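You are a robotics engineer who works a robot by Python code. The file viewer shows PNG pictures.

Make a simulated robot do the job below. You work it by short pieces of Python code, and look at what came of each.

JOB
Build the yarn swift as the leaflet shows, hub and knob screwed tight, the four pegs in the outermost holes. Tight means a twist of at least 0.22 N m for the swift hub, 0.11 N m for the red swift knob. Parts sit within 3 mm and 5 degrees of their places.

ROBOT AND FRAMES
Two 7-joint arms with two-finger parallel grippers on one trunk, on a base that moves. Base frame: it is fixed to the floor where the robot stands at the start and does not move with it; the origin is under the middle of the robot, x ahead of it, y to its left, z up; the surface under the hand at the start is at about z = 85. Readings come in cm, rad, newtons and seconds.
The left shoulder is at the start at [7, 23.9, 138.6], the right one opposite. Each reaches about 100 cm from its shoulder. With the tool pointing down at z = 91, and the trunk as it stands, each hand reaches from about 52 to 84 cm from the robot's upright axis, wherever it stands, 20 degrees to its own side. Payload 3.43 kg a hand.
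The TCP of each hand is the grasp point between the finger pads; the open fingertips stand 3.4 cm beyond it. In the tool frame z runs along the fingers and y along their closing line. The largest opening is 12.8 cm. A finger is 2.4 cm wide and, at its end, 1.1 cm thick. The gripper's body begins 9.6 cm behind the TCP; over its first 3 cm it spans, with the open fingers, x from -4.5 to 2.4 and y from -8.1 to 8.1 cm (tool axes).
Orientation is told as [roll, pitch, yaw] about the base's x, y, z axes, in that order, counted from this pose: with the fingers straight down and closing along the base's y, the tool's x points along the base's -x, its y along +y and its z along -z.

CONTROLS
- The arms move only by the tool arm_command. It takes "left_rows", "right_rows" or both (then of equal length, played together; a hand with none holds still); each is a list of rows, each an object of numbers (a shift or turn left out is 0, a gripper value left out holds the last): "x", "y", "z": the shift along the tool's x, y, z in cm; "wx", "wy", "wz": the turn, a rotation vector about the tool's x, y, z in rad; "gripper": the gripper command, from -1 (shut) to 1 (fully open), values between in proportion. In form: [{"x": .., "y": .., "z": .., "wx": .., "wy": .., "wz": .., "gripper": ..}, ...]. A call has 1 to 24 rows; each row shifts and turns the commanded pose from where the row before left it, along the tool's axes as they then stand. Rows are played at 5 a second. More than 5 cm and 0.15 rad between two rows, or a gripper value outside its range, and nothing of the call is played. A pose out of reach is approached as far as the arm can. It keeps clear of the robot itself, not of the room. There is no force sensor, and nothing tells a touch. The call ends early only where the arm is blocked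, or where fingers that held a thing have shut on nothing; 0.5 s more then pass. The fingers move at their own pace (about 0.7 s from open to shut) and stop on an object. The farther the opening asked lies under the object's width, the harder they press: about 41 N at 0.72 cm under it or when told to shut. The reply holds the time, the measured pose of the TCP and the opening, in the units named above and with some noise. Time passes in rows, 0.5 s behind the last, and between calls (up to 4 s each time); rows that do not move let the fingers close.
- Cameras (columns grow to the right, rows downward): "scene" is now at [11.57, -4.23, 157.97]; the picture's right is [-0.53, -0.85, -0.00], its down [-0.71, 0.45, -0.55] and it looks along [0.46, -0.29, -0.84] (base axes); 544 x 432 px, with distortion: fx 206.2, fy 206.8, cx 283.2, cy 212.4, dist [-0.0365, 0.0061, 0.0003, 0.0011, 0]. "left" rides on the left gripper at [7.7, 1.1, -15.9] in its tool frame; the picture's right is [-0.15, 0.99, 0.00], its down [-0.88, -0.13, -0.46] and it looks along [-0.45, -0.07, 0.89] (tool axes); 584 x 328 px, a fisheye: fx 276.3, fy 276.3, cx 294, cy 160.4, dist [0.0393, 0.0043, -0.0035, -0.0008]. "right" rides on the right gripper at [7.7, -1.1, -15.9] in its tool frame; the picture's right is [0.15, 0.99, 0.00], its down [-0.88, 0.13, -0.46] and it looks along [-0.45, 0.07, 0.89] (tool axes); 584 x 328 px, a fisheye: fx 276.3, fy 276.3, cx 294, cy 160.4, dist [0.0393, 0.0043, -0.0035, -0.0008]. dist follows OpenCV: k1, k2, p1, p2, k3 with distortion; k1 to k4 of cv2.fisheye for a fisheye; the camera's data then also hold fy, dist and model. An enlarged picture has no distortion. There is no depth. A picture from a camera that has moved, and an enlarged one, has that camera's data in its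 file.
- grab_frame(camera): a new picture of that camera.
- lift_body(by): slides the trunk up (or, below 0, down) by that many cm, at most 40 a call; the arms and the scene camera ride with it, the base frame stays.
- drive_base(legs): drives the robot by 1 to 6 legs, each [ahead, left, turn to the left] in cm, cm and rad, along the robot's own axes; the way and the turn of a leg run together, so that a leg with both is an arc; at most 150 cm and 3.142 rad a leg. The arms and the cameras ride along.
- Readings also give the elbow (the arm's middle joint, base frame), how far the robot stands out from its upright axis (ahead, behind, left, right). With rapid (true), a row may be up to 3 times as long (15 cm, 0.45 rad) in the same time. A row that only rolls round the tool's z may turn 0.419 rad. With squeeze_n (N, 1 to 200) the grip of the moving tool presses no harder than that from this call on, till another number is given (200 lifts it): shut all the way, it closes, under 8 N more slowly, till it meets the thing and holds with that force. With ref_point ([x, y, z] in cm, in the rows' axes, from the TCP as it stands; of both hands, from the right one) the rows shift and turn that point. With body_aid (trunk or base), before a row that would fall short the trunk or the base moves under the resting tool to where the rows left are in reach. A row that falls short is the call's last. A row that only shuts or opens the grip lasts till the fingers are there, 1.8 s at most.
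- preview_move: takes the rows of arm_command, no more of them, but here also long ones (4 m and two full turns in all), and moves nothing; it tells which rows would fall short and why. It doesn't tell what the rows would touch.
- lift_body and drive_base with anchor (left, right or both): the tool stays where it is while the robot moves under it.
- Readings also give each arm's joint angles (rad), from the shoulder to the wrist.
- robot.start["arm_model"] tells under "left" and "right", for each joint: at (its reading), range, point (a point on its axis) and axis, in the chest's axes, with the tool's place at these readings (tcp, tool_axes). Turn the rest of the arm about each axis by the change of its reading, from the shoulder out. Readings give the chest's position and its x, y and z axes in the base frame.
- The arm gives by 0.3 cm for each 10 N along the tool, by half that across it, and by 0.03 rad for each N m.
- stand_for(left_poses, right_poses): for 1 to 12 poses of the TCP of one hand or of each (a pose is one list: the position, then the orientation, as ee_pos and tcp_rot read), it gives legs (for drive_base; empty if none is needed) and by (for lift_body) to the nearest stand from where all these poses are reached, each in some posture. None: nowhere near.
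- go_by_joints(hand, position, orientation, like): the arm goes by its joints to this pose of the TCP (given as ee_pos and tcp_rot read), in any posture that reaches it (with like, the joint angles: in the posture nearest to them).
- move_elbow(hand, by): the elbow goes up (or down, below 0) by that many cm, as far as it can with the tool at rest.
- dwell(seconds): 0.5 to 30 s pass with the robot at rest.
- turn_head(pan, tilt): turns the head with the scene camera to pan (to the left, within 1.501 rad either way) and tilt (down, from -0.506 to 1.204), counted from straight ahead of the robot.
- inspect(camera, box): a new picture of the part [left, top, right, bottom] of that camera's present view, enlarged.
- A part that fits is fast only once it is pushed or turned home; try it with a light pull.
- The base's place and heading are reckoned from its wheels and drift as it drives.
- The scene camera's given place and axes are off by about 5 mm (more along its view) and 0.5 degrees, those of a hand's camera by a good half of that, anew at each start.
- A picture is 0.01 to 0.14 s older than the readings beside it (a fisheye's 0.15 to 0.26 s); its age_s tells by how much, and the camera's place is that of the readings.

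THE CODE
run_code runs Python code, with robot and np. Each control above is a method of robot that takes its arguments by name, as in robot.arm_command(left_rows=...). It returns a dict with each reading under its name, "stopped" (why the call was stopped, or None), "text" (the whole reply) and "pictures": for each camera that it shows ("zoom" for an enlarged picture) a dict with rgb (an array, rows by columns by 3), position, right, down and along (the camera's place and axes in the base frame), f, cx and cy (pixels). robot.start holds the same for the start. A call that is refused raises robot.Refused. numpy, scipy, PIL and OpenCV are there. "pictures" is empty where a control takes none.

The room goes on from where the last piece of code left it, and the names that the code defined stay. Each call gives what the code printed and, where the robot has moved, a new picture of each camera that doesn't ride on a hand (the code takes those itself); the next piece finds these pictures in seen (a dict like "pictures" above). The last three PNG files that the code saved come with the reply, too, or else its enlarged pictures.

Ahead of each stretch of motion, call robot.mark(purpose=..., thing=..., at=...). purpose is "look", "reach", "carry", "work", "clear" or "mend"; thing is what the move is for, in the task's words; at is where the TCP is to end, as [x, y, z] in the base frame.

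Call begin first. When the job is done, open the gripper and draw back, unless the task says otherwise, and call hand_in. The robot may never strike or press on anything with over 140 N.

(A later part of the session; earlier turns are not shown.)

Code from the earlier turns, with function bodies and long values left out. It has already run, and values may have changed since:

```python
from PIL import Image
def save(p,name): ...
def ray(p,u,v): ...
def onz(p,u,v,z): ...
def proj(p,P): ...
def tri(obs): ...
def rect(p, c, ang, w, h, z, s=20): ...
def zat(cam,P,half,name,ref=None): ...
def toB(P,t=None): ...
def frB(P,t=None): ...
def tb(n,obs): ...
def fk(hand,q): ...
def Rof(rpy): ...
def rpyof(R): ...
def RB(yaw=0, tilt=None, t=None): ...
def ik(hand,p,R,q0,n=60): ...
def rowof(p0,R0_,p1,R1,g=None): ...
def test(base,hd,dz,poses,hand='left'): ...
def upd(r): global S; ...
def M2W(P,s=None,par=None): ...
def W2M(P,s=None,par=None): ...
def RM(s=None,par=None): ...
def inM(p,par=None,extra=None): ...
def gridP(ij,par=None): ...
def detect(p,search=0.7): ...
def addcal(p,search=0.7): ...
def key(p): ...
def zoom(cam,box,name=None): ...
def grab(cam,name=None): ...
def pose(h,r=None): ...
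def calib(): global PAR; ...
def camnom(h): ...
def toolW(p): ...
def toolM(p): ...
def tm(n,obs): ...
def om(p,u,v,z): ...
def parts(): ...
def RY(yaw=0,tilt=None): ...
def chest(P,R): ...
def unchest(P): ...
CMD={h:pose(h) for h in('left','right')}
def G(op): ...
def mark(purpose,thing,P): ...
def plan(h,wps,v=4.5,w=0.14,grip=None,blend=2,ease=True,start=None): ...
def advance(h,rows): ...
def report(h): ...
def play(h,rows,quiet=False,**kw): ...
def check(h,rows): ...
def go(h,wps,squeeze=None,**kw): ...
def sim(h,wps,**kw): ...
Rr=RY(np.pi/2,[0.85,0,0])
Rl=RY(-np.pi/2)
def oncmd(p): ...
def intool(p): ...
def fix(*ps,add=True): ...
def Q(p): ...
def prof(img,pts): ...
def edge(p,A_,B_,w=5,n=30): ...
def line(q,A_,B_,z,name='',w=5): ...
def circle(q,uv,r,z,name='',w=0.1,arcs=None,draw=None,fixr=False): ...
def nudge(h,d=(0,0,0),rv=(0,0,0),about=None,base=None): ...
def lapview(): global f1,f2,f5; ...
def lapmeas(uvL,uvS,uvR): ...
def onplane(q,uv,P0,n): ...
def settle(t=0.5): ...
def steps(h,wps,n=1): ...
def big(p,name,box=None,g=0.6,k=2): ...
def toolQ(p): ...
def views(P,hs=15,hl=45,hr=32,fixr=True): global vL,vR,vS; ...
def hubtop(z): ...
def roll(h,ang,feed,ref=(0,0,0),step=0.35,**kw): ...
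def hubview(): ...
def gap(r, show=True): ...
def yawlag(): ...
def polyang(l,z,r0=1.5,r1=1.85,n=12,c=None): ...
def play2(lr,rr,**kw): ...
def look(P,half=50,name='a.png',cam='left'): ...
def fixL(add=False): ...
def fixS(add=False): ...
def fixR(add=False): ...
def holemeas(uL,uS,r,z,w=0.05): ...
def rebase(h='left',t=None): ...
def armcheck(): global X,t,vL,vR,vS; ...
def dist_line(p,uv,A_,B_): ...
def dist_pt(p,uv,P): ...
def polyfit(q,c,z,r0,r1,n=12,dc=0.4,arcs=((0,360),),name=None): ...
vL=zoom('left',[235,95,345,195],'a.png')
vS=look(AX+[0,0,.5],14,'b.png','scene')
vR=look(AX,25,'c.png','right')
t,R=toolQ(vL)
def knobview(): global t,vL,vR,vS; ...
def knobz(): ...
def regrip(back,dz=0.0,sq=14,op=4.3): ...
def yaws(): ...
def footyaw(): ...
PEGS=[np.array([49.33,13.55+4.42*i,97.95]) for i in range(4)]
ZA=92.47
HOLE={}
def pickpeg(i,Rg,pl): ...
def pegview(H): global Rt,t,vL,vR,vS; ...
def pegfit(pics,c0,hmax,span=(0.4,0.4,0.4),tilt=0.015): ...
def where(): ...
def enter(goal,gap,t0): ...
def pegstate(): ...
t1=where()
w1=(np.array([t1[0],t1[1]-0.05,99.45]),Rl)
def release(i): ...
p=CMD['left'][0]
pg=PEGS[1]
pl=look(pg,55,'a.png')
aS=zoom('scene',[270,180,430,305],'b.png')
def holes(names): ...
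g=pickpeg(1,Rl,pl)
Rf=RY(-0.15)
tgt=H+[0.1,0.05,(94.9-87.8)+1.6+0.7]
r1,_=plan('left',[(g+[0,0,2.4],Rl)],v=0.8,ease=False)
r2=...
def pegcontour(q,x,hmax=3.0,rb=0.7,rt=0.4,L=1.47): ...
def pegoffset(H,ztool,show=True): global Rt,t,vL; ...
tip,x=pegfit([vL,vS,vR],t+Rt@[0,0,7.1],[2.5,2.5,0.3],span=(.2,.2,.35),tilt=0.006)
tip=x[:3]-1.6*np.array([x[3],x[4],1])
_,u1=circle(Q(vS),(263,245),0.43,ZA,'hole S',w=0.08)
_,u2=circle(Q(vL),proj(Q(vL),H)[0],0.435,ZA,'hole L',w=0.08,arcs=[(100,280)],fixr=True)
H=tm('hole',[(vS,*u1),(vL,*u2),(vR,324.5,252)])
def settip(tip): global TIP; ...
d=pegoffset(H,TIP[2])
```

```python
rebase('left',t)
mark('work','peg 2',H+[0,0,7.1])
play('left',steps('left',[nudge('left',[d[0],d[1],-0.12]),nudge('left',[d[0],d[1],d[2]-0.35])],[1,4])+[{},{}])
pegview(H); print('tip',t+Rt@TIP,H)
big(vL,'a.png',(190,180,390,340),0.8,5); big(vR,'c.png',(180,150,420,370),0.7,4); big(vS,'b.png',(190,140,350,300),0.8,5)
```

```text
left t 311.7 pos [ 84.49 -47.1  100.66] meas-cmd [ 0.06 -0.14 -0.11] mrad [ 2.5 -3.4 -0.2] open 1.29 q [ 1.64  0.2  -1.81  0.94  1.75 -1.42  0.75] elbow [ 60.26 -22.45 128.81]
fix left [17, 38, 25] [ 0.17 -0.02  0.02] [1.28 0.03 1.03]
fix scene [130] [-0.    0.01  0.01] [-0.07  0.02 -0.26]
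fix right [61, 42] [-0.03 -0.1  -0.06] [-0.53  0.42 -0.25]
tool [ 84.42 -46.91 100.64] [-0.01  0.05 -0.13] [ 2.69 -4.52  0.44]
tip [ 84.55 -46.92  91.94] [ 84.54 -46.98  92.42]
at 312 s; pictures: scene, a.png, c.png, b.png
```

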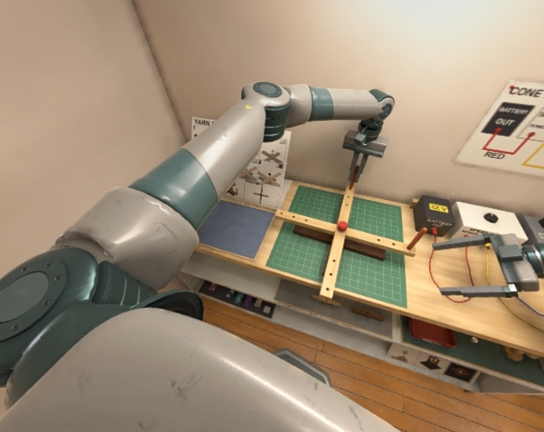

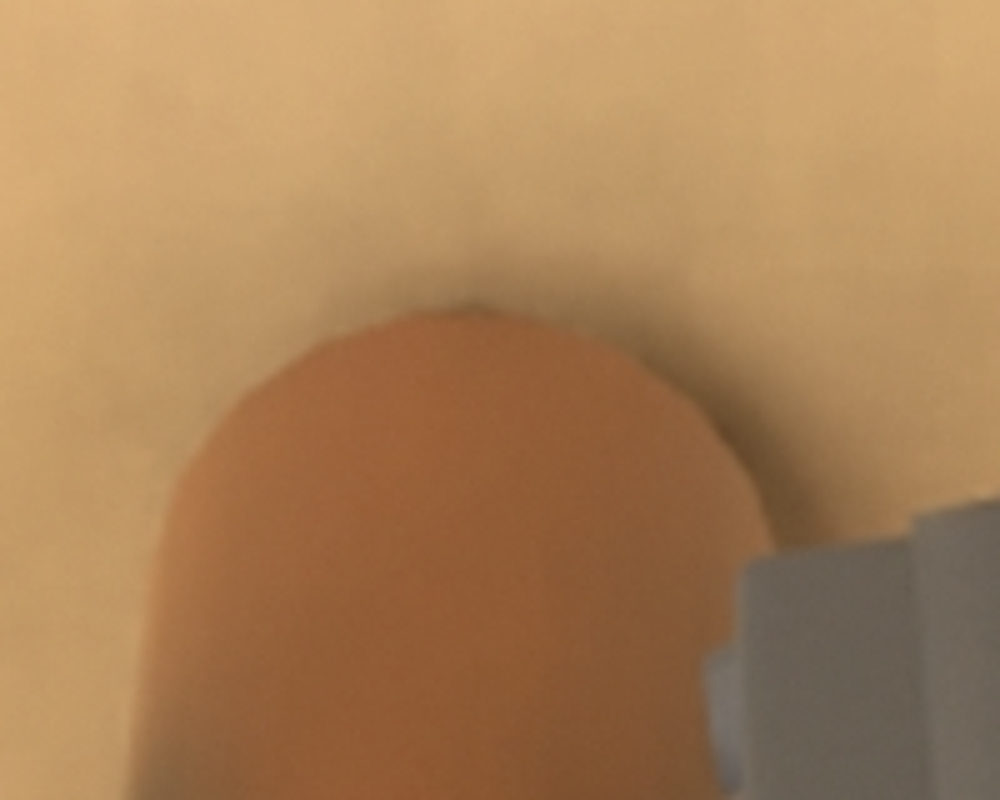

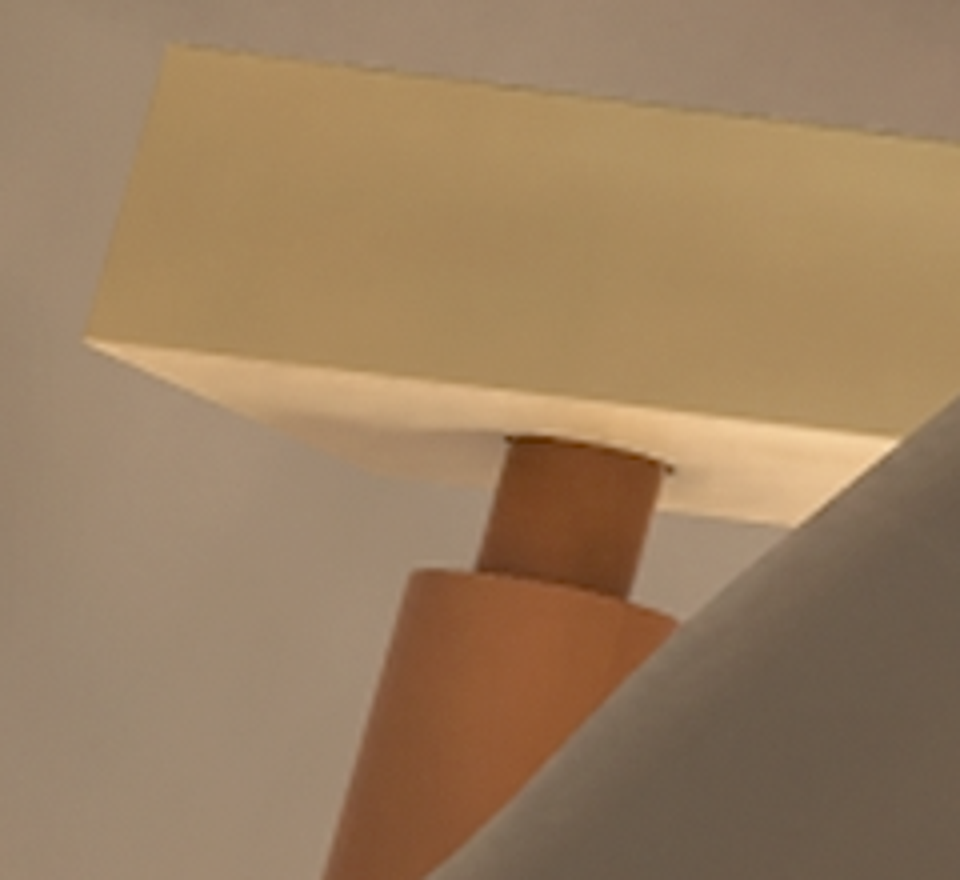

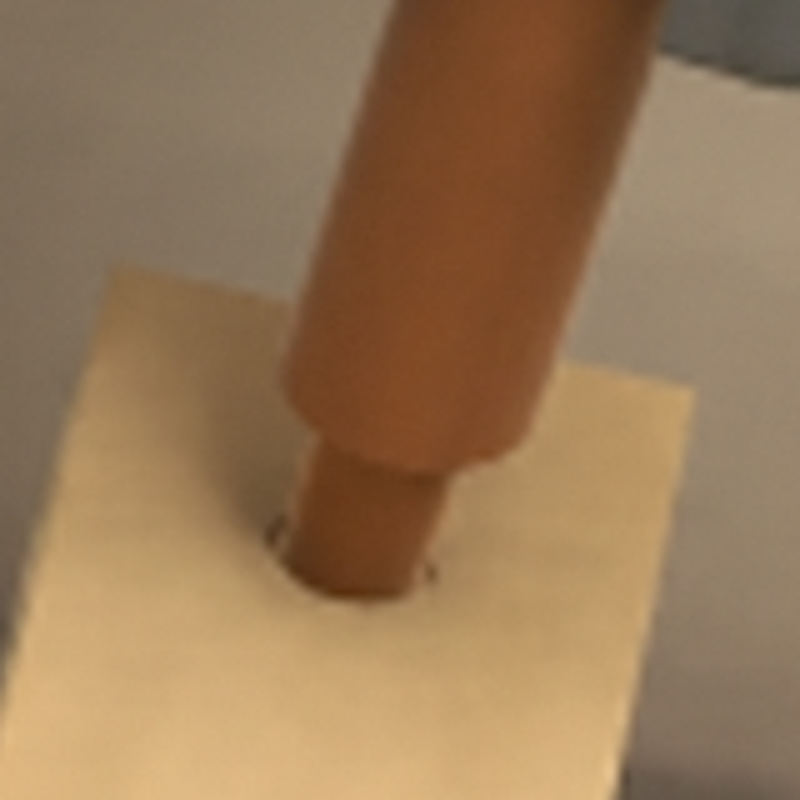

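```python
def seat(i,H):
    rebase('left',t); dz=H[2]-0.2-((t+Rt@TIP)[2]+1.6)
    w=nudge('left',[0,0,dz]); mark('work','peg %d'%(i+1),w[0])
    play('left',steps('left',[w],4)+[{}],quiet=True); release(i)
seat(1,H)
p=CMD['left'][0]; pg=PEGS[2]; R3=RY(-0.75)
mark('reach','peg 3',[pg[0],pg[1],94.9])
go('left',[(p+[-4,0.6,3],None),([72,-35,104],RY(-0.3)),(pg+[2,-6,6],R3),(pg+[0,0,4.6],R3)],v=4.3,blend=1.2); settle()
pl=look(pg,55,'a.png'); fixS(); fixR()
aS=zoom('scene',[265,155,440,305],'b.png'); aR=look(H+[0,0,1],30,'c.png','right')
```

```text
left t 314.4 pos [ 84.27 -47.2   99.14] meas-cmd [-0.15 -0.29 -0.18] mrad [4.3 1.4 0.8] open 3.57 q [ 1.62  0.19 -1.81  0.93  1.75 -1.41  0.75] elbow [ 60.5  -23.19 128.08]
left t 319.7 pos [ 49.34  22.22 102.64] meas-cmd [ 0.01 -0.17  0.09] mrad [ 2.   2.2 -1.2] open 3.57 q [ 1.95  1.9  -1.81  1.82  1.48 -1.72 -0.64] elbow [ 15.7   22.32 121.74]
fix scene [132] [0.01 0.01 0.02] [-0.08 -0.01 -0.23]
fix right [56, 36] [ 0.08 -0.06 -0.12] [1.62 0.41 1.86]
at 320 s; pictures: scene, a.png, b.png, c.png
```

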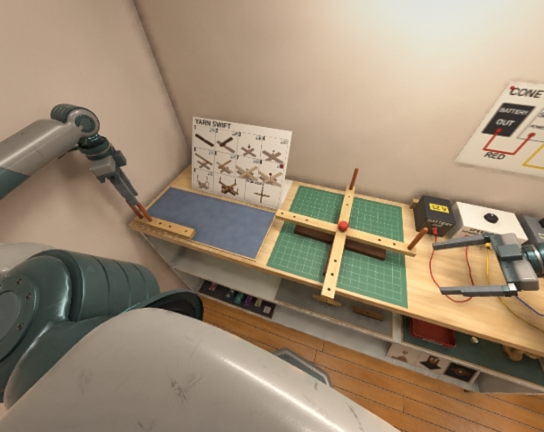

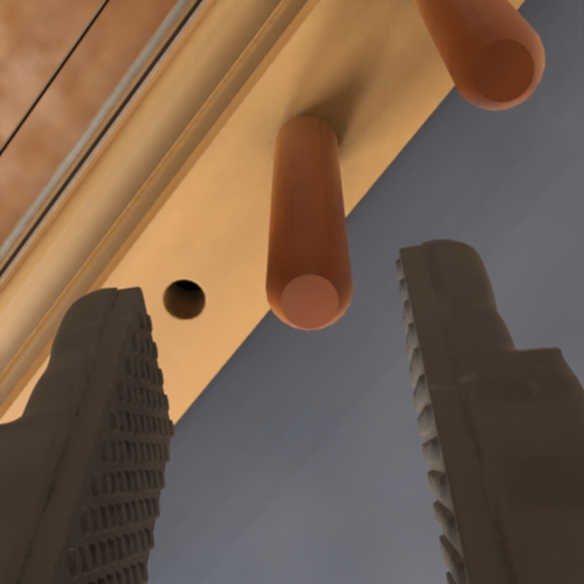

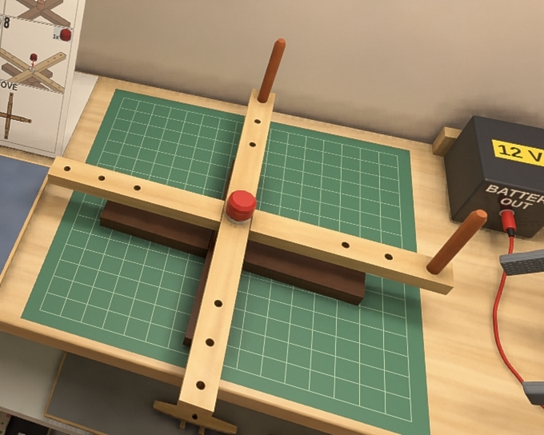

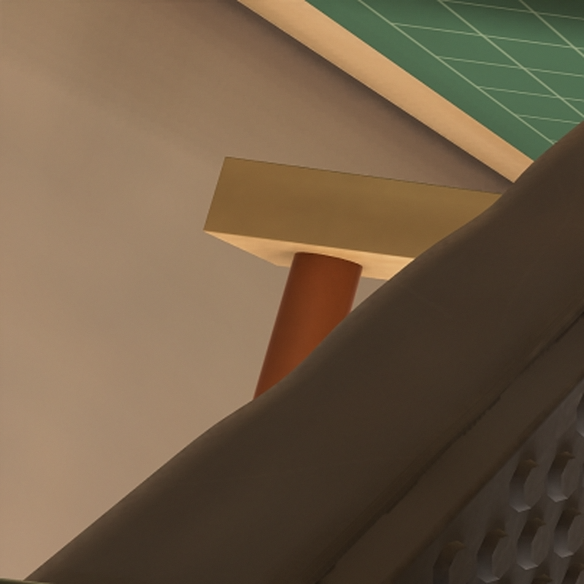

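```python
HOLE['near']=om(aS,201,385,ZA); HOLE['left']=om(aS,67,168,ZA); holes(['left','near'])
PLUV=(309,302)
g=pickpeg(2,R3,pl)
H=HOLE['near']; tgt=H+[0.05,-0.05,(94.9-87.8)+1.6+0.7]
mark('carry','peg 3',H+[0,0,7.1])
r1,_=plan('left',[(g+[0,0,2.4],R3)],v=0.8,ease=False)
r2,_=plan('left',[(g+[0,-0.3,5],R3),([53,8,105],R3),([55,-20,106],R3),([51,-34,105.5],R3),(tgt+[1,1.5,3],R3),(tgt+[0,0,1.5],R3),(tgt,R3)],v=4.3,blend=1.5,start=(g+[0,0,2.4],R3))
tx=check('left',r1+r2); print(len(r1+r2),tx); assert tx=='every row is in reach'
play('left',r1+r2); settle()
pegview(H)
```

```text
left [ 64.199 -25.217  92.47 ] dia 0.851 med res 0.006 px [272.  219.1]
near [ 42.496 -45.576  92.47 ] dia 0.861 med res 0.000 px [268.2 217.9]
peg top [49.565 22.557 97.95 ] dia 0.912 med res 0.007 px [309.6 302.6]
[ 0.24  0.36 -4.75]
left t 323.0 pos [49.59 22.55 94.7 ] meas-cmd [ 0.03 -0.   -0.2 ] mrad [ 2.1 -0.6 -1.2] open 1.29 q [ 1.91  1.9  -2.    1.78  1.44 -1.49 -0.65] elbow [ 15.66  22.45 121.78]
22 every row is in reach
left t 328.8 pos [ 42.48 -45.73 101.69] meas-cmd [-0.07 -0.1  -0.18] mrad [ 2.   2.2 -1.2] open 1.29 q [ 1.77  0.3  -1.82  2.39  1.57 -1.3   1.5 ] elbow [ 60.07 -18.17 134.23]
fix left [46, 3] [-0.1  -0.07 -0.09] [ 0.83 -1.92  0.43]
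fix scene [66] [0.   0.02 0.02] [-0.02 -0.02 -0.32]
fix right [49, 29] [ 0.07 -0.09 -0.03] [ 2.38 -0.63  1.24]
tool [ 42.49 -45.54 101.72] [-0.05  0.08 -0.15] [-0.69 -0.26  0.34]
at 329 s; pictures: scene, a.png, b.png, c.png
```

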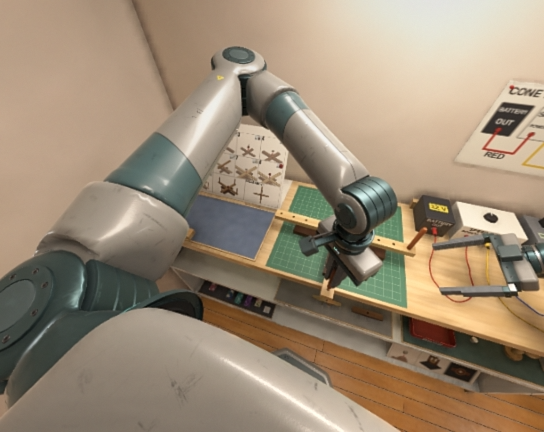

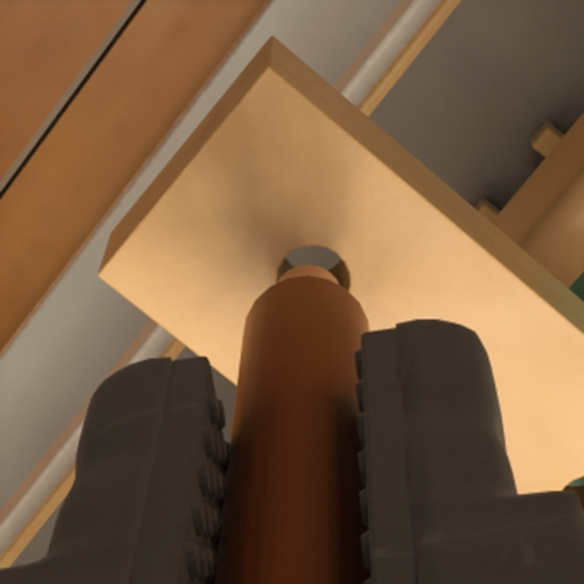

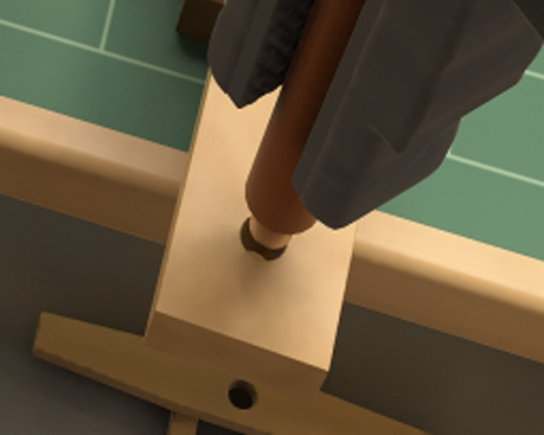

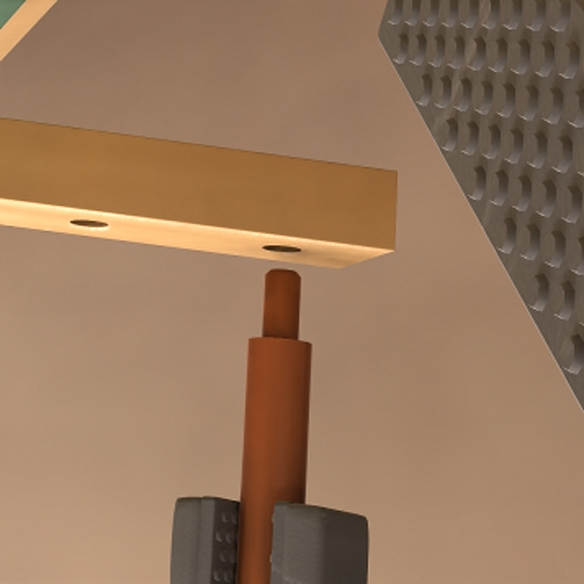

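```python
def insert(i,uR,hmax,pics=None):
    global H,tip,d
    tip,x=pegfit(pics or [vL,vS,vR],t+Rt@[0,0,7.1],hmax,span=(.2,.2,.35),tilt=0.006); tip=x[:3]-1.6*np.array([x[3],x[4],1])
    obs=[]
    for p in(vL,vS):
        q=Q(p); az=np.degrees(np.arctan2(*(q['position']-H)[1::-1]))
        _,u=circle(q,proj(q,H)[0],0.432,ZA,'hole',w=0.1,arcs=[(az-75,az+75)],fixr=True); obs.append((p,*u))
    H=tm('hole',obs+([(vR,*uR)] if uR else [])); print(H-tip)
    settip(tip); d=pegoffset(H,TIP[2],False)
    assert np.linalg.norm((d-(H-tip))[:2])<0.08
def insert2(i):
    global d
    mark('work','peg %d'%(i+1),H+[0,0,7.1])
    for k in range(3):
        if np.linalg.norm(d[:2])<0.055 and d[2]>-0.4: break
        rebase('left',t); play('left',steps('left',[nudge('left',[0.85*d[0],0.85*d[1],min(0,d[2]+0.27)])],2)+[{},{}],quiet=True)
        d=pegoffset(H,TIP[2],False)
    assert np.linalg.norm(d[:2])<0.08
    rebase('left',t)
    play('left',steps('left',[nudge('left',[d[0],d[1],d[2]/3]),nudge('left',[d[0],d[1],d[2]-0.4])],[1,4])+[{},{}])
    pegview(H); print('tip',t+Rt@TIP,H)
insert(2,(281,249),[2.5,0.8,3]); insert2(2)
```

```text
peg [ 42.493 -45.609  94.572   0.002   0.   ] tip [ 42.49  -45.609  93.072] score -33.54 in tool [-0.036 -0.049  8.647]
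hole [ 42.551 -45.534  92.47 ] dia 0.864 med res 0.002 px [312.7 280.5]
hole [ 42.509 -45.577  92.47 ] dia 0.864 med res 0.007 px [263.4 236.6]
hole [ 42.53 -45.55  92.47] [0.03, 0.03, 0.01]
[ 0.04  0.05 -0.5 ]
tenon L [ 42.518 -45.581  93.102] dia 0.800 med res 0.002 px [307.5 298. ]
shoulder L [ 42.513 -45.582  94.572] dia 1.400 med res 0.003 px [306.2 338. ]
TIP [-0.04 -0.01  8.75]
fix left [47, 3] [-0.1  -0.07 -0.1 ] [ 0.84 -1.95  0.42]
hole [ 42.553 -45.536  92.473] dia 0.870 med res 0.002 px [308.3 286.7]
tip [ 42.515 -45.582  92.974] hole-tip [ 0.038  0.045 -0.501]
fix left [46, 3] [ 0.17 -0.07 -0.02] [ 0.84  0.27 -1.73]
hole [ 42.552 -45.54   92.473] dia 0.870 med res 0.004 px [280.8 285.6]
tip [ 42.542 -45.511  92.818] hole-tip [ 0.01  -0.029 -0.345]
left t 331.7 pos [ 42.52 -45.4  100.64] meas-cmd [-0.01  0.1  -0.18] mrad [ 2.   2.2 -1.2] open 1.29 q [ 1.76  0.3  -1.83  2.39  1.54 -1.3   1.5 ] elbow [ 59.82 -18.36 133.53]
fix left [48, 3] [ 0.03 -0.   -0.04] [ 0.4  -0.48  0.41]
fix scene [62] [0.   0.03 0.03] [ 0.05  0.05 -0.31]
fix right [48, 29] [ 0.07 -0.09 -0.03] [ 2.44 -0.58  1.25]
tool [ 42.57 -45.48 100.74] [ 0.03  0.02 -0.08] [-1.08  1.06 -0.02]
tip [ 42.58 -45.53  91.99] [ 42.53 -45.55  92.47]
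at 332 s; pictures: scene, a.png, b.png, c.png
```

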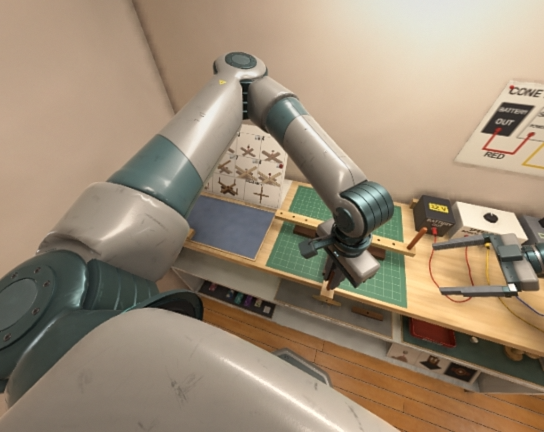

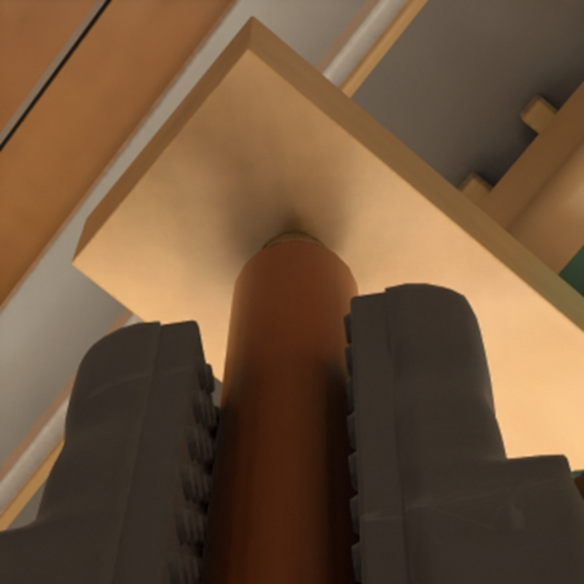

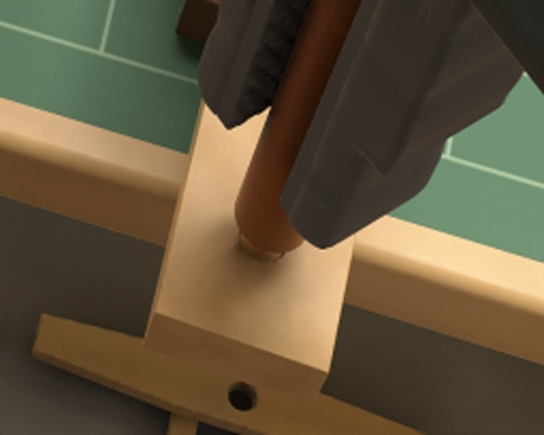

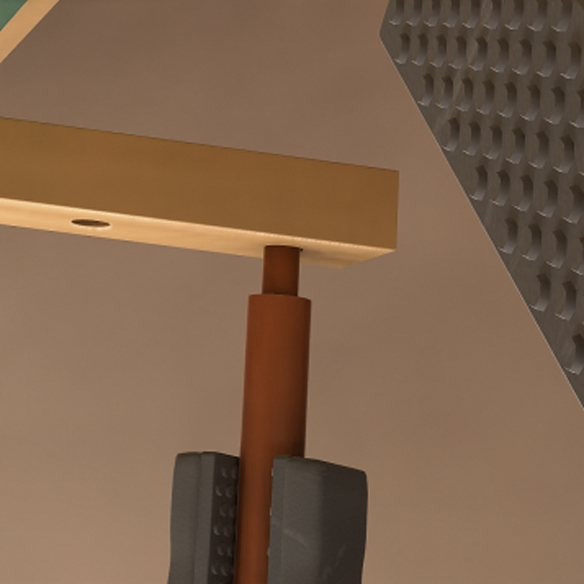

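```python
seat(2,H)
p=CMD['left'][0]; pg=PEGS[3]; R4=RY(np.pi/2)
wps=[(p+[0,0,9],None),([55,-22,107.5],RY(0.2)),([51,8,105],RY(1.35)),(pg+[0,-5,5.7],R4),(pg+[0,0,4.6],R4)]
sim('left',wps,v=4.3)
mark('reach','peg 4',[pg[0],pg[1],94.9])
go('left',wps,v=4.3,blend=0.8); settle()
pl=look(pg,55,'a.png'); fixS(); fixR()
aS=zoom('scene',[265,155,440,305],'b.png'); aR=look(H+[0,0,1],30,'c.png','right')
```

```text
left t 334.3 pos [ 42.46 -45.49  99.46] meas-cmd [-0.11 -0.    0.04] mrad [ 3.4  3.7 -1.2] open 3.6 q [ 1.73  0.3  -1.85  2.39  1.51 -1.3   1.51] elbow [ 60.35 -18.18 132.5 ]
23 rows every row is in reach [ 2.04  1.9  -1.85  1.67  1.44 -1.74  1.54] 0.0 elbow [ 16.23  22.42 120.76]
left t 340.1 pos [ 49.37  26.77 102.33] meas-cmd [ 0.04 -0.04 -0.22] mrad [ 4. -0. -1.] open 3.6 q [ 2.03  1.9  -1.85  1.68  1.44 -1.74  1.54] elbow [ 16.    22.23 121.06]
fix scene [133] [0.01 0.02 0.02] [-0.08 -0.01 -0.22]
fix right [63, 42] [ 0.05  0.01 -0.06] [ 1.56  0.36 -0.43]
at 341 s; pictures: scene, a.png, b.png, c.png
```

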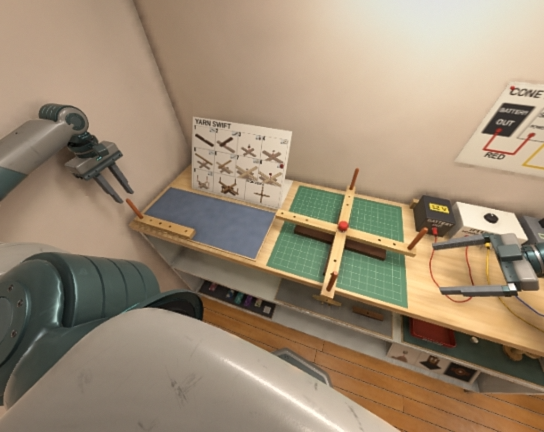

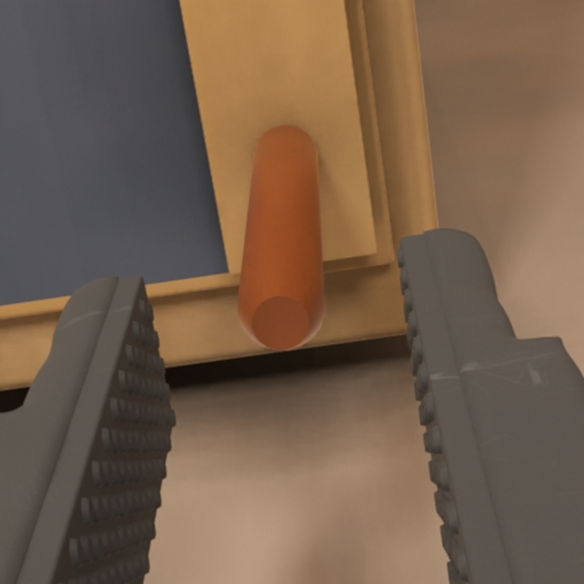

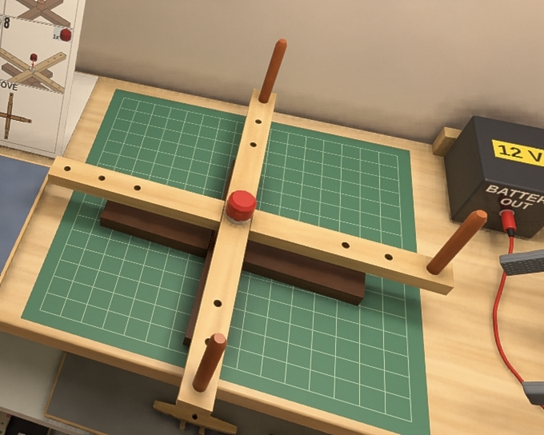

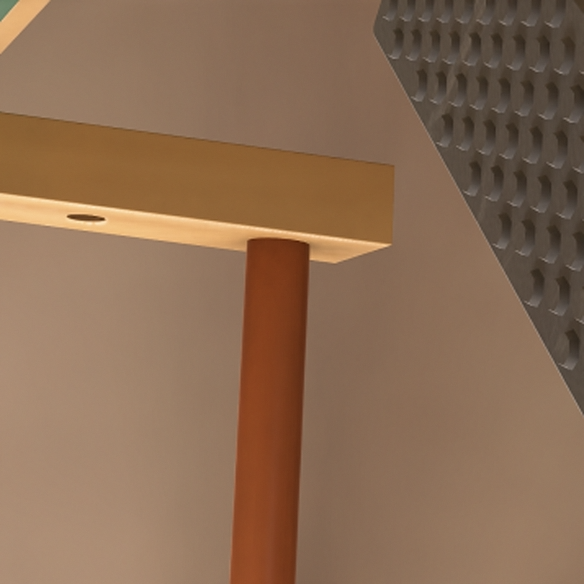

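```python
holes(['left'])
PLUV=(280,323)
g=pickpeg(3,R4,pl)
H=HOLE['left']; tgt=H+[0.05,-0.05,(94.9-87.8)+1.6+0.75]; R5=RY(1.3)
mark('carry','peg 4',H+[0,0,7.1])
r1,_=plan('left',[(g+[0,0,2.4],R4)],v=0.8,ease=False)
r2,_=plan('left',[(g+[0,-0.4,5],R4),([52,16,104],R4),(tgt+[-1,3,3.3],R5),(tgt+[0,0,1.5],R5),(tgt,R5)],v=4.3,blend=1.5,start=(g+[0,0,2.4],R4))
tx=check('left',r1+r2); print(len(r1+r2),tx); assert tx=='every row is in reach'
play('left',r1+r2); settle()
pegview(H)
```

```text
left [ 64.226 -25.22   92.47 ] dia 0.854 med res 0.006 px [272.7 216.3]
peg top [49.509 27.106 97.95 ] dia 0.909 med res 0.007 px [280.7 324. ]
[ 0.09  0.29 -4.42]
left t 343.2 pos [49.52 27.08 94.99] meas-cmd [ 0.02 -0.03  0.09] mrad [1. 2. 1.] open 1.29 q [ 2.02  1.91 -2.04  1.64  1.43 -1.53  1.52] elbow [ 15.93  22.18 120.14]
18 every row is in reach
left t 348.3 pos [ 63.96 -25.29 102.07] meas-cmd [-0.32 -0.02  0.15] mrad [2.  3.6 0.8] open 1.29 q [ 1.84  0.89 -1.96  2.04  1.64 -1.34  2.6 ] elbow [ 51.71   5.41 133.26]
fix left [2, 45, 19] [ 0.07  0.01 -0.03] [-0.05  0.1  -0.65]
fix scene [132] [0.01 0.01 0.01] [-0.09 -0.01 -0.23]
fix right [63, 42] [-0.04  0.05 -0.01] [ 0.43  0.76 -0.14]
tool [ 63.95 -25.27 102.03] [-0.33 -0.    0.11] [ 3.45 -0.2   0.14]
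at 349 s; pictures: scene, a.png, b.png, c.png
```

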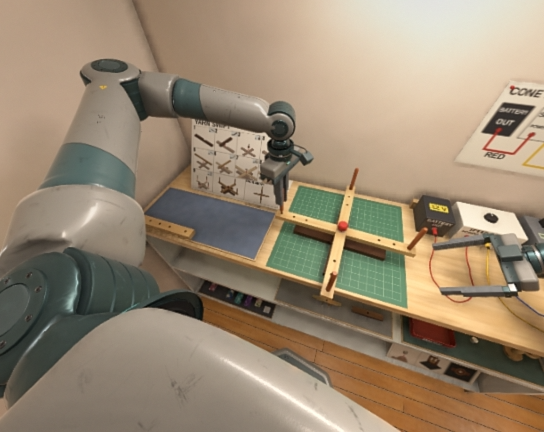

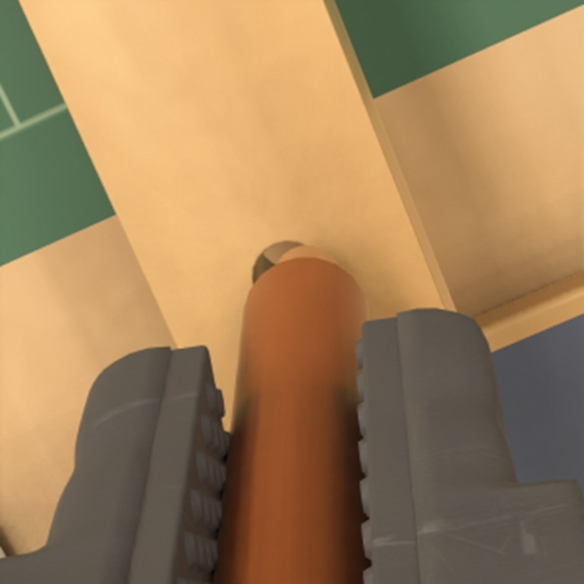

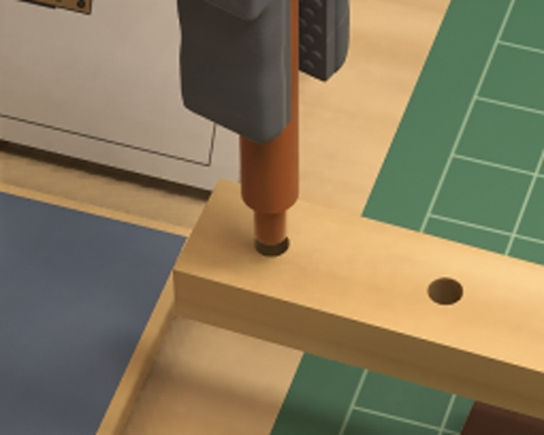

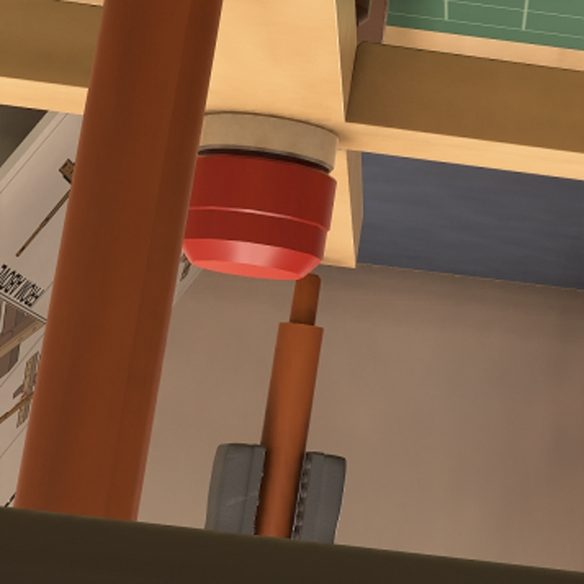

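```python
tip,x=pegfit([vL,vS,vR],t+Rt@[0,0,7.1],[2.5,2.0,3],span=(.2,.2,.35),tilt=0.006); tip=x[:3]-1.6*np.array([x[3],x[4],1])
settip(tip); tm('arm corner',[(vS,174,270),(vR,356,267)])
q=Q(vL); az=np.degrees(np.arctan2(*(q['position']-H)[1::-1]))
ch,u=circle(q,proj(q,H)[0],0.435,ZA,'hole L',w=0.1,arcs=[(az+5,az+90)],fixr=True); assert np.linalg.norm(ch-H)<0.12
d=ch-(t+Rt@TIP); print(d)
rebase('left',t); mark('work','peg 4',H+[0,0,7.1])
play('left',steps('left',[nudge('left',[0.9*d[0],0.9*d[1],d[2]+0.3])],3)+[{},{}],quiet=True)
d=pegoffset(H,TIP[2],False)
insert2(3)
```

```text
peg [ 63.956 -25.273  94.711  -0.002  -0.004] tip [ 63.959 -25.267  93.211] score -32.82 in tool [ 0.022 -0.015  8.821]
tenon L [ 63.944 -25.258  93.241] dia 0.800 med res 0.009 px [307.9 277.9]
shoulder L [ 63.966 -25.255  94.711] dia 1.400 med res 0.004 px [305.4 319. ]
TIP [ 0.01 -0.01  8.92]
arm corner [ 62.68 -23.23  92.47] [0.0, 0.0]
hole L [ 64.249 -25.163  92.47 ] dia 0.870 med res 0.002 px [288.4 275.8]
[ 0.29  0.09 -0.64]
fix left [2, 43, 19] [ 0.01  0.01 -0.14] [ 0.31  0.54 -1.82]
hole [ 64.249 -25.162  92.47 ] dia 0.870 med res 0.002 px [291.7 285. ]
tip [ 64.257 -25.186  92.897] hole-tip [-0.008  0.024 -0.427]
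fix left [2, 43, 19] [-0.13  0.02 -0.12] [0.03 0.74 0.53]
hole [ 64.245 -25.163  92.47 ] dia 0.870 med res 0.004 px [303.  283.3]
tip [ 64.304 -25.232  92.778] hole-tip [-0.059  0.069 -0.308]
fix left [2, 43, 19] [-0.08  0.02 -0.07] [0.02 0.49 0.65]
hole [ 64.24  -25.163  92.47 ] dia 0.870 med res 0.002 px [299.6 282.3]
tip [ 64.264 -25.184  92.721] hole-tip [-0.024  0.022 -0.251]
left t 353.2 pos [ 64.41 -25.1  100.8 ] meas-cmd [ 0.17  0.08 -0.19] mrad [2.  3.6 0.8] open 1.29 q [ 1.82  0.89 -1.96  2.03  1.62 -1.33  2.59] elbow [ 51.63   5.5  132.31]
fix left [2, 43, 18] [ 0.04 -0.04 -0.08] [ 0.65 -1.46 -0.18]
fix scene [132] [0.01 0.01 0.01] [-0.1  -0.01 -0.23]
fix right [63, 42] [-0.03  0.05 -0.01] [ 0.42  0.8  -0.15]
tool [ 64.29 -25.17 100.97] [ 0.06  0.   -0.02] [3.49 1.15 0.16]
tip [ 64.28 -25.16  92.05] [ 64.23 -25.22  92.47]
at 353 s; pictures: scene, a.png, b.png, c.png
```

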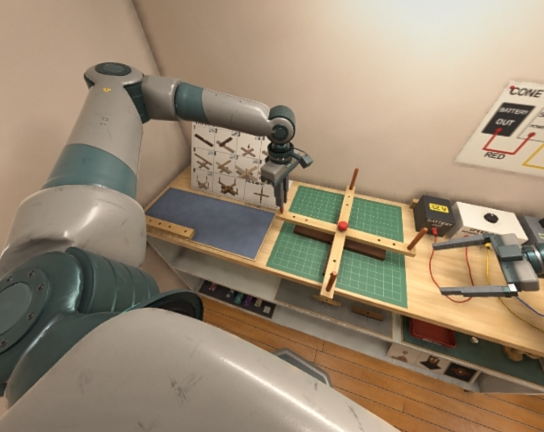

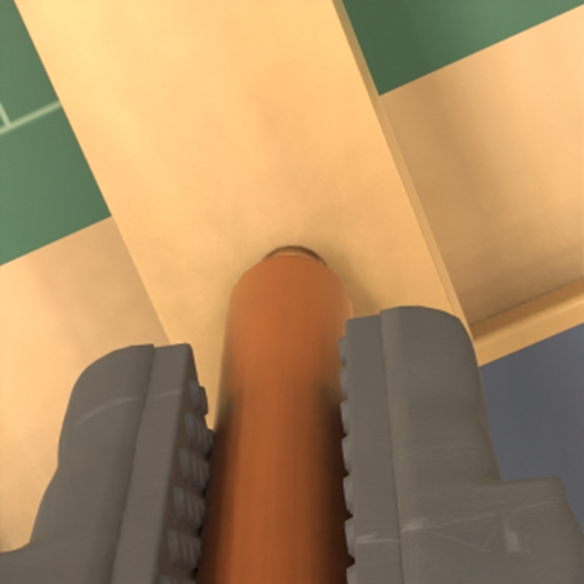

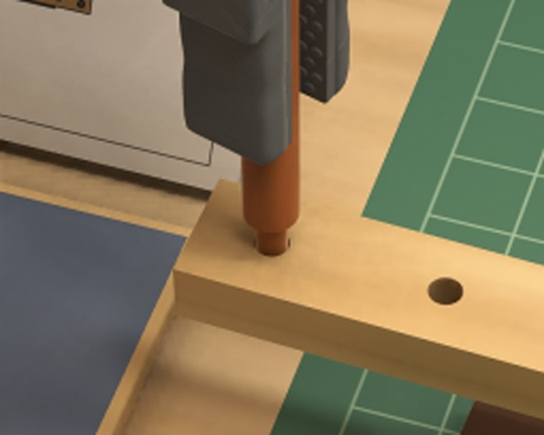

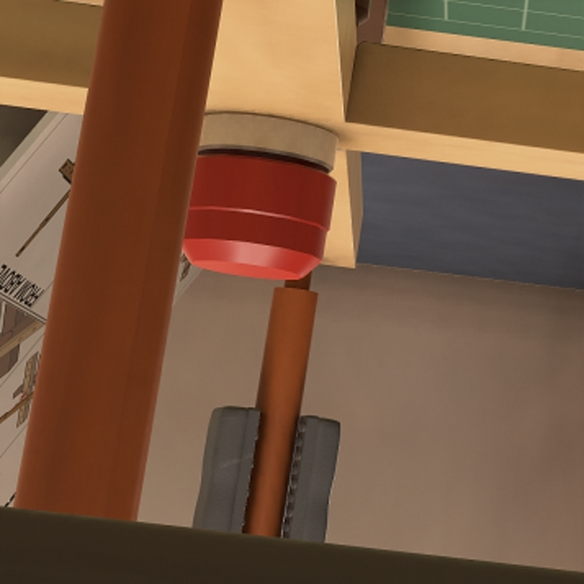

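```python
seat(3,H)
p=CMD['left'][0]; pr=CMD['right'][0]; endp=np.array([58,-8,108.])
mark('clear','yarn swift',endp)
lr,_=plan('left',[(p+[1.0,3.8,3.5],None),(endp,R5)],v=3,blend=1.0,grip=1.0)
rr,_=plan('right',[(pr+[-5,-8,6],Rr)],v=1.8)
play2(lr,rr); settle(1.0)
fixS(); fixR()
aS=zoom('scene',[265,155,440,305],'a.png'); aR=look([63.5,-46.3,93],125,'b.png','right'); aR2=look([63.5,-46.3,91],30,'c.png','right')
```

```text
left t 355.4 pos [ 64.38 -25.17  99.51] meas-cmd [ 0.09  0.   -0.08] mrad [1.6 5.8 0.8] open 3.6 q [ 1.79  0.89 -1.97  2.03  1.6  -1.31  2.59] elbow [ 52.     5.46 131.72]
left t 357.8 pos [ 58.04  -8.07 107.68] meas-cmd [ 0.04 -0.07 -0.32] mrad [-1.   0.3 -1.2] open 12.79 q [ 2.05  1.35 -1.96  2.18  1.69 -1.57  2.28] elbow [ 36.3   18.12 131.05]
right t 357.8 pos [ 51.89 -83.95 102.44] meas-cmd [-0.11  0.05 -0.06] mrad [ 3.   1.3 -2.5] open 12.81 q [ 0.83  1.13 -0.78  1.72  2.11 -1.46 -1.29] elbow [  18.58 -107.1   114.79]
fix scene [131] [0.   0.01 0.02] [-0.14  0.04 -0.26]
fix right [79, 44] [ 0.03 -0.04 -0.13] [ 1.51 -0.98  0.16]
at 359 s; pictures: scene, a.png, b.png, c.png
```

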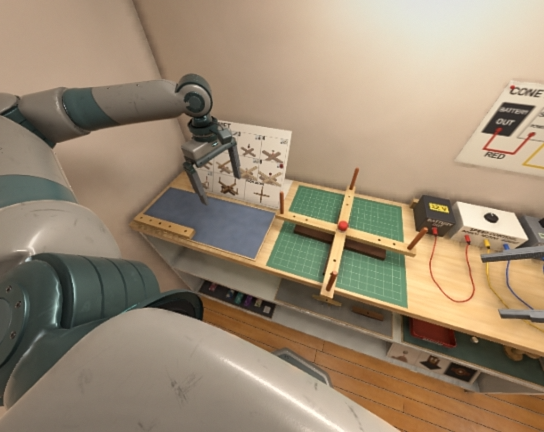

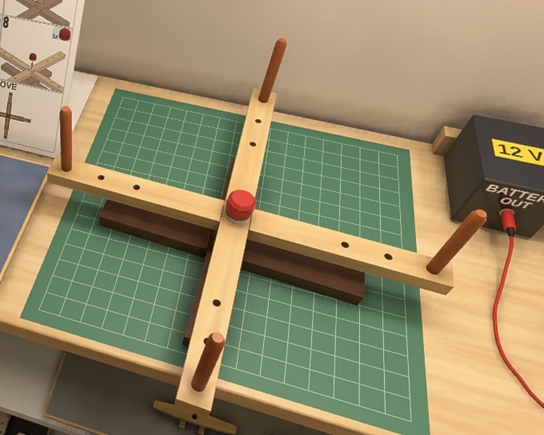

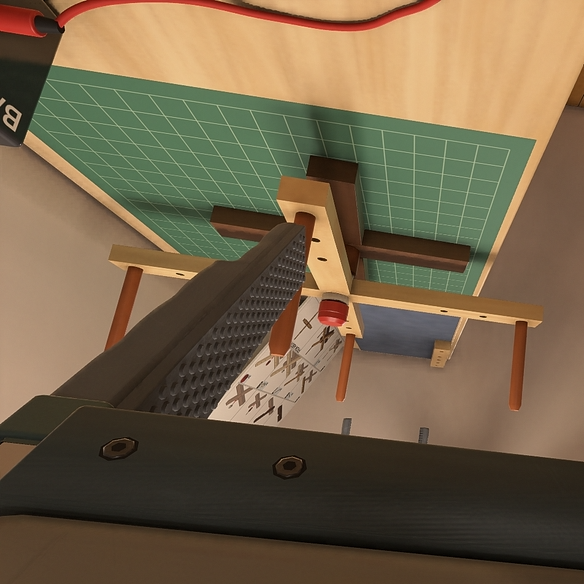

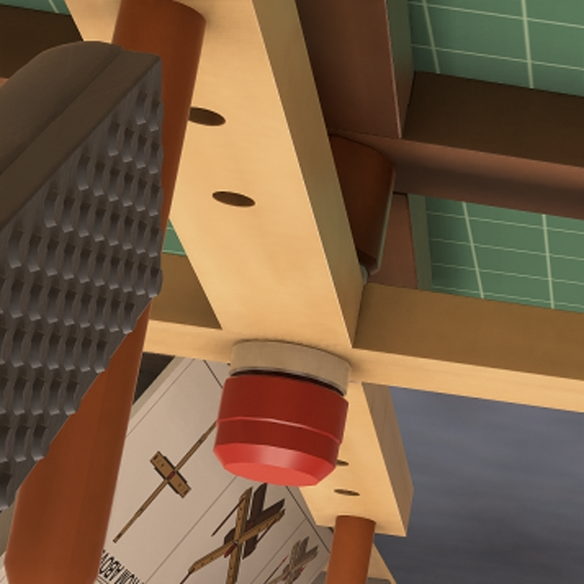

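```python
K=tm('knob top',[(aS,242,200),(aR2,277,473)])
hs={}
for nm,u in dict(right=(388,257),far=(258,121),left=(101,177),near=(216,302)).items():
    P=om(aS,*u,ZA); z_=look(P,14,None,'scene'); c,_=circle(Q(z_),proj(Q(z_),P)[0],0.43,ZA,nm,w=0.15); hs[nm]=c
cen=(hs['right']+hs['left'])/2
for nm,us,ur in(('right',(482,213),(278,354)),('far',(282,40),(110,352)),('left',(65.5,108),(340,401)),('near',(217,338),(514,409))):
    T=tm(nm+' peg top',[(aS,*us),(aR,*ur)]); d=(hs[nm]-cen); hole=cen+21*d/np.linalg.norm(d); print('   top - hole',T-hole)
CEN=cen[:2]; footyaw()
ims=[look(HOLE[n]+[0,0,1],12,None,'scene')['rgb'][:,100:444] for n in('left','far','right','near')]
Image.fromarray(np.hstack(ims)).save('a.png')
```

```text
knob top [ 63.35 -46.22  95.51] [0.07, 0.07]
right [ 62.831 -62.668  92.47 ] dia 0.855 med res 0.003 px [270.9 215.9]
far [ 79.948 -46.853  92.47 ] dia 0.848 med res 0.004 px [270.4 217.4]
left [ 64.094 -29.714  92.47 ] dia 0.849 med res 0.004 px [270.5 218.6]
near [ 51.489 -45.754  92.47 ] dia 0.858 med res 0.002 px [272.6 220.6]
right peg top [ 62.66 -67.22 102.44] [0.03, 0.03]
   top - hole [ 0.   -0.05  9.97]
far peg top [ 84.88 -47.   101.79] [0.3, 0.3]
   top - hole [0.43 0.03 9.32]
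left peg top [ 64.29 -25.19 102.48] [0.05, 0.05]
   top - hole [ 0.02  0.01 10.01]
near peg top [ 42.54 -45.39 102.33] [0.03, 0.03]
   top - hole [0.07 0.03 9.86]
fix scene [131] [0.01 0.01 0.02] [-0.14  0.04 -0.26]
yaw foot, arms (deg) [-3.1 -2.2]
at 359 s; pictures: b.png, a.png
```

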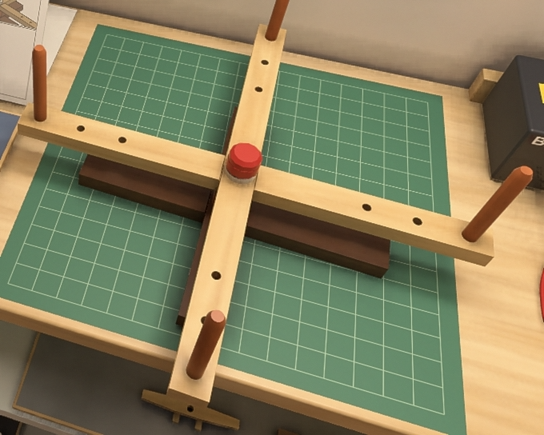

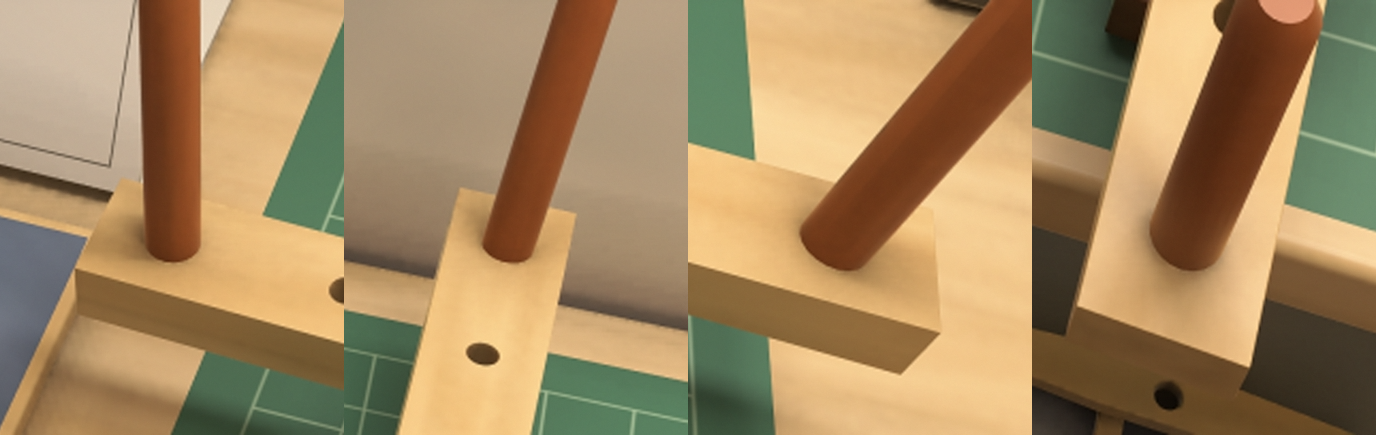

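Request:
hand_in()

```text
Handed in.
```

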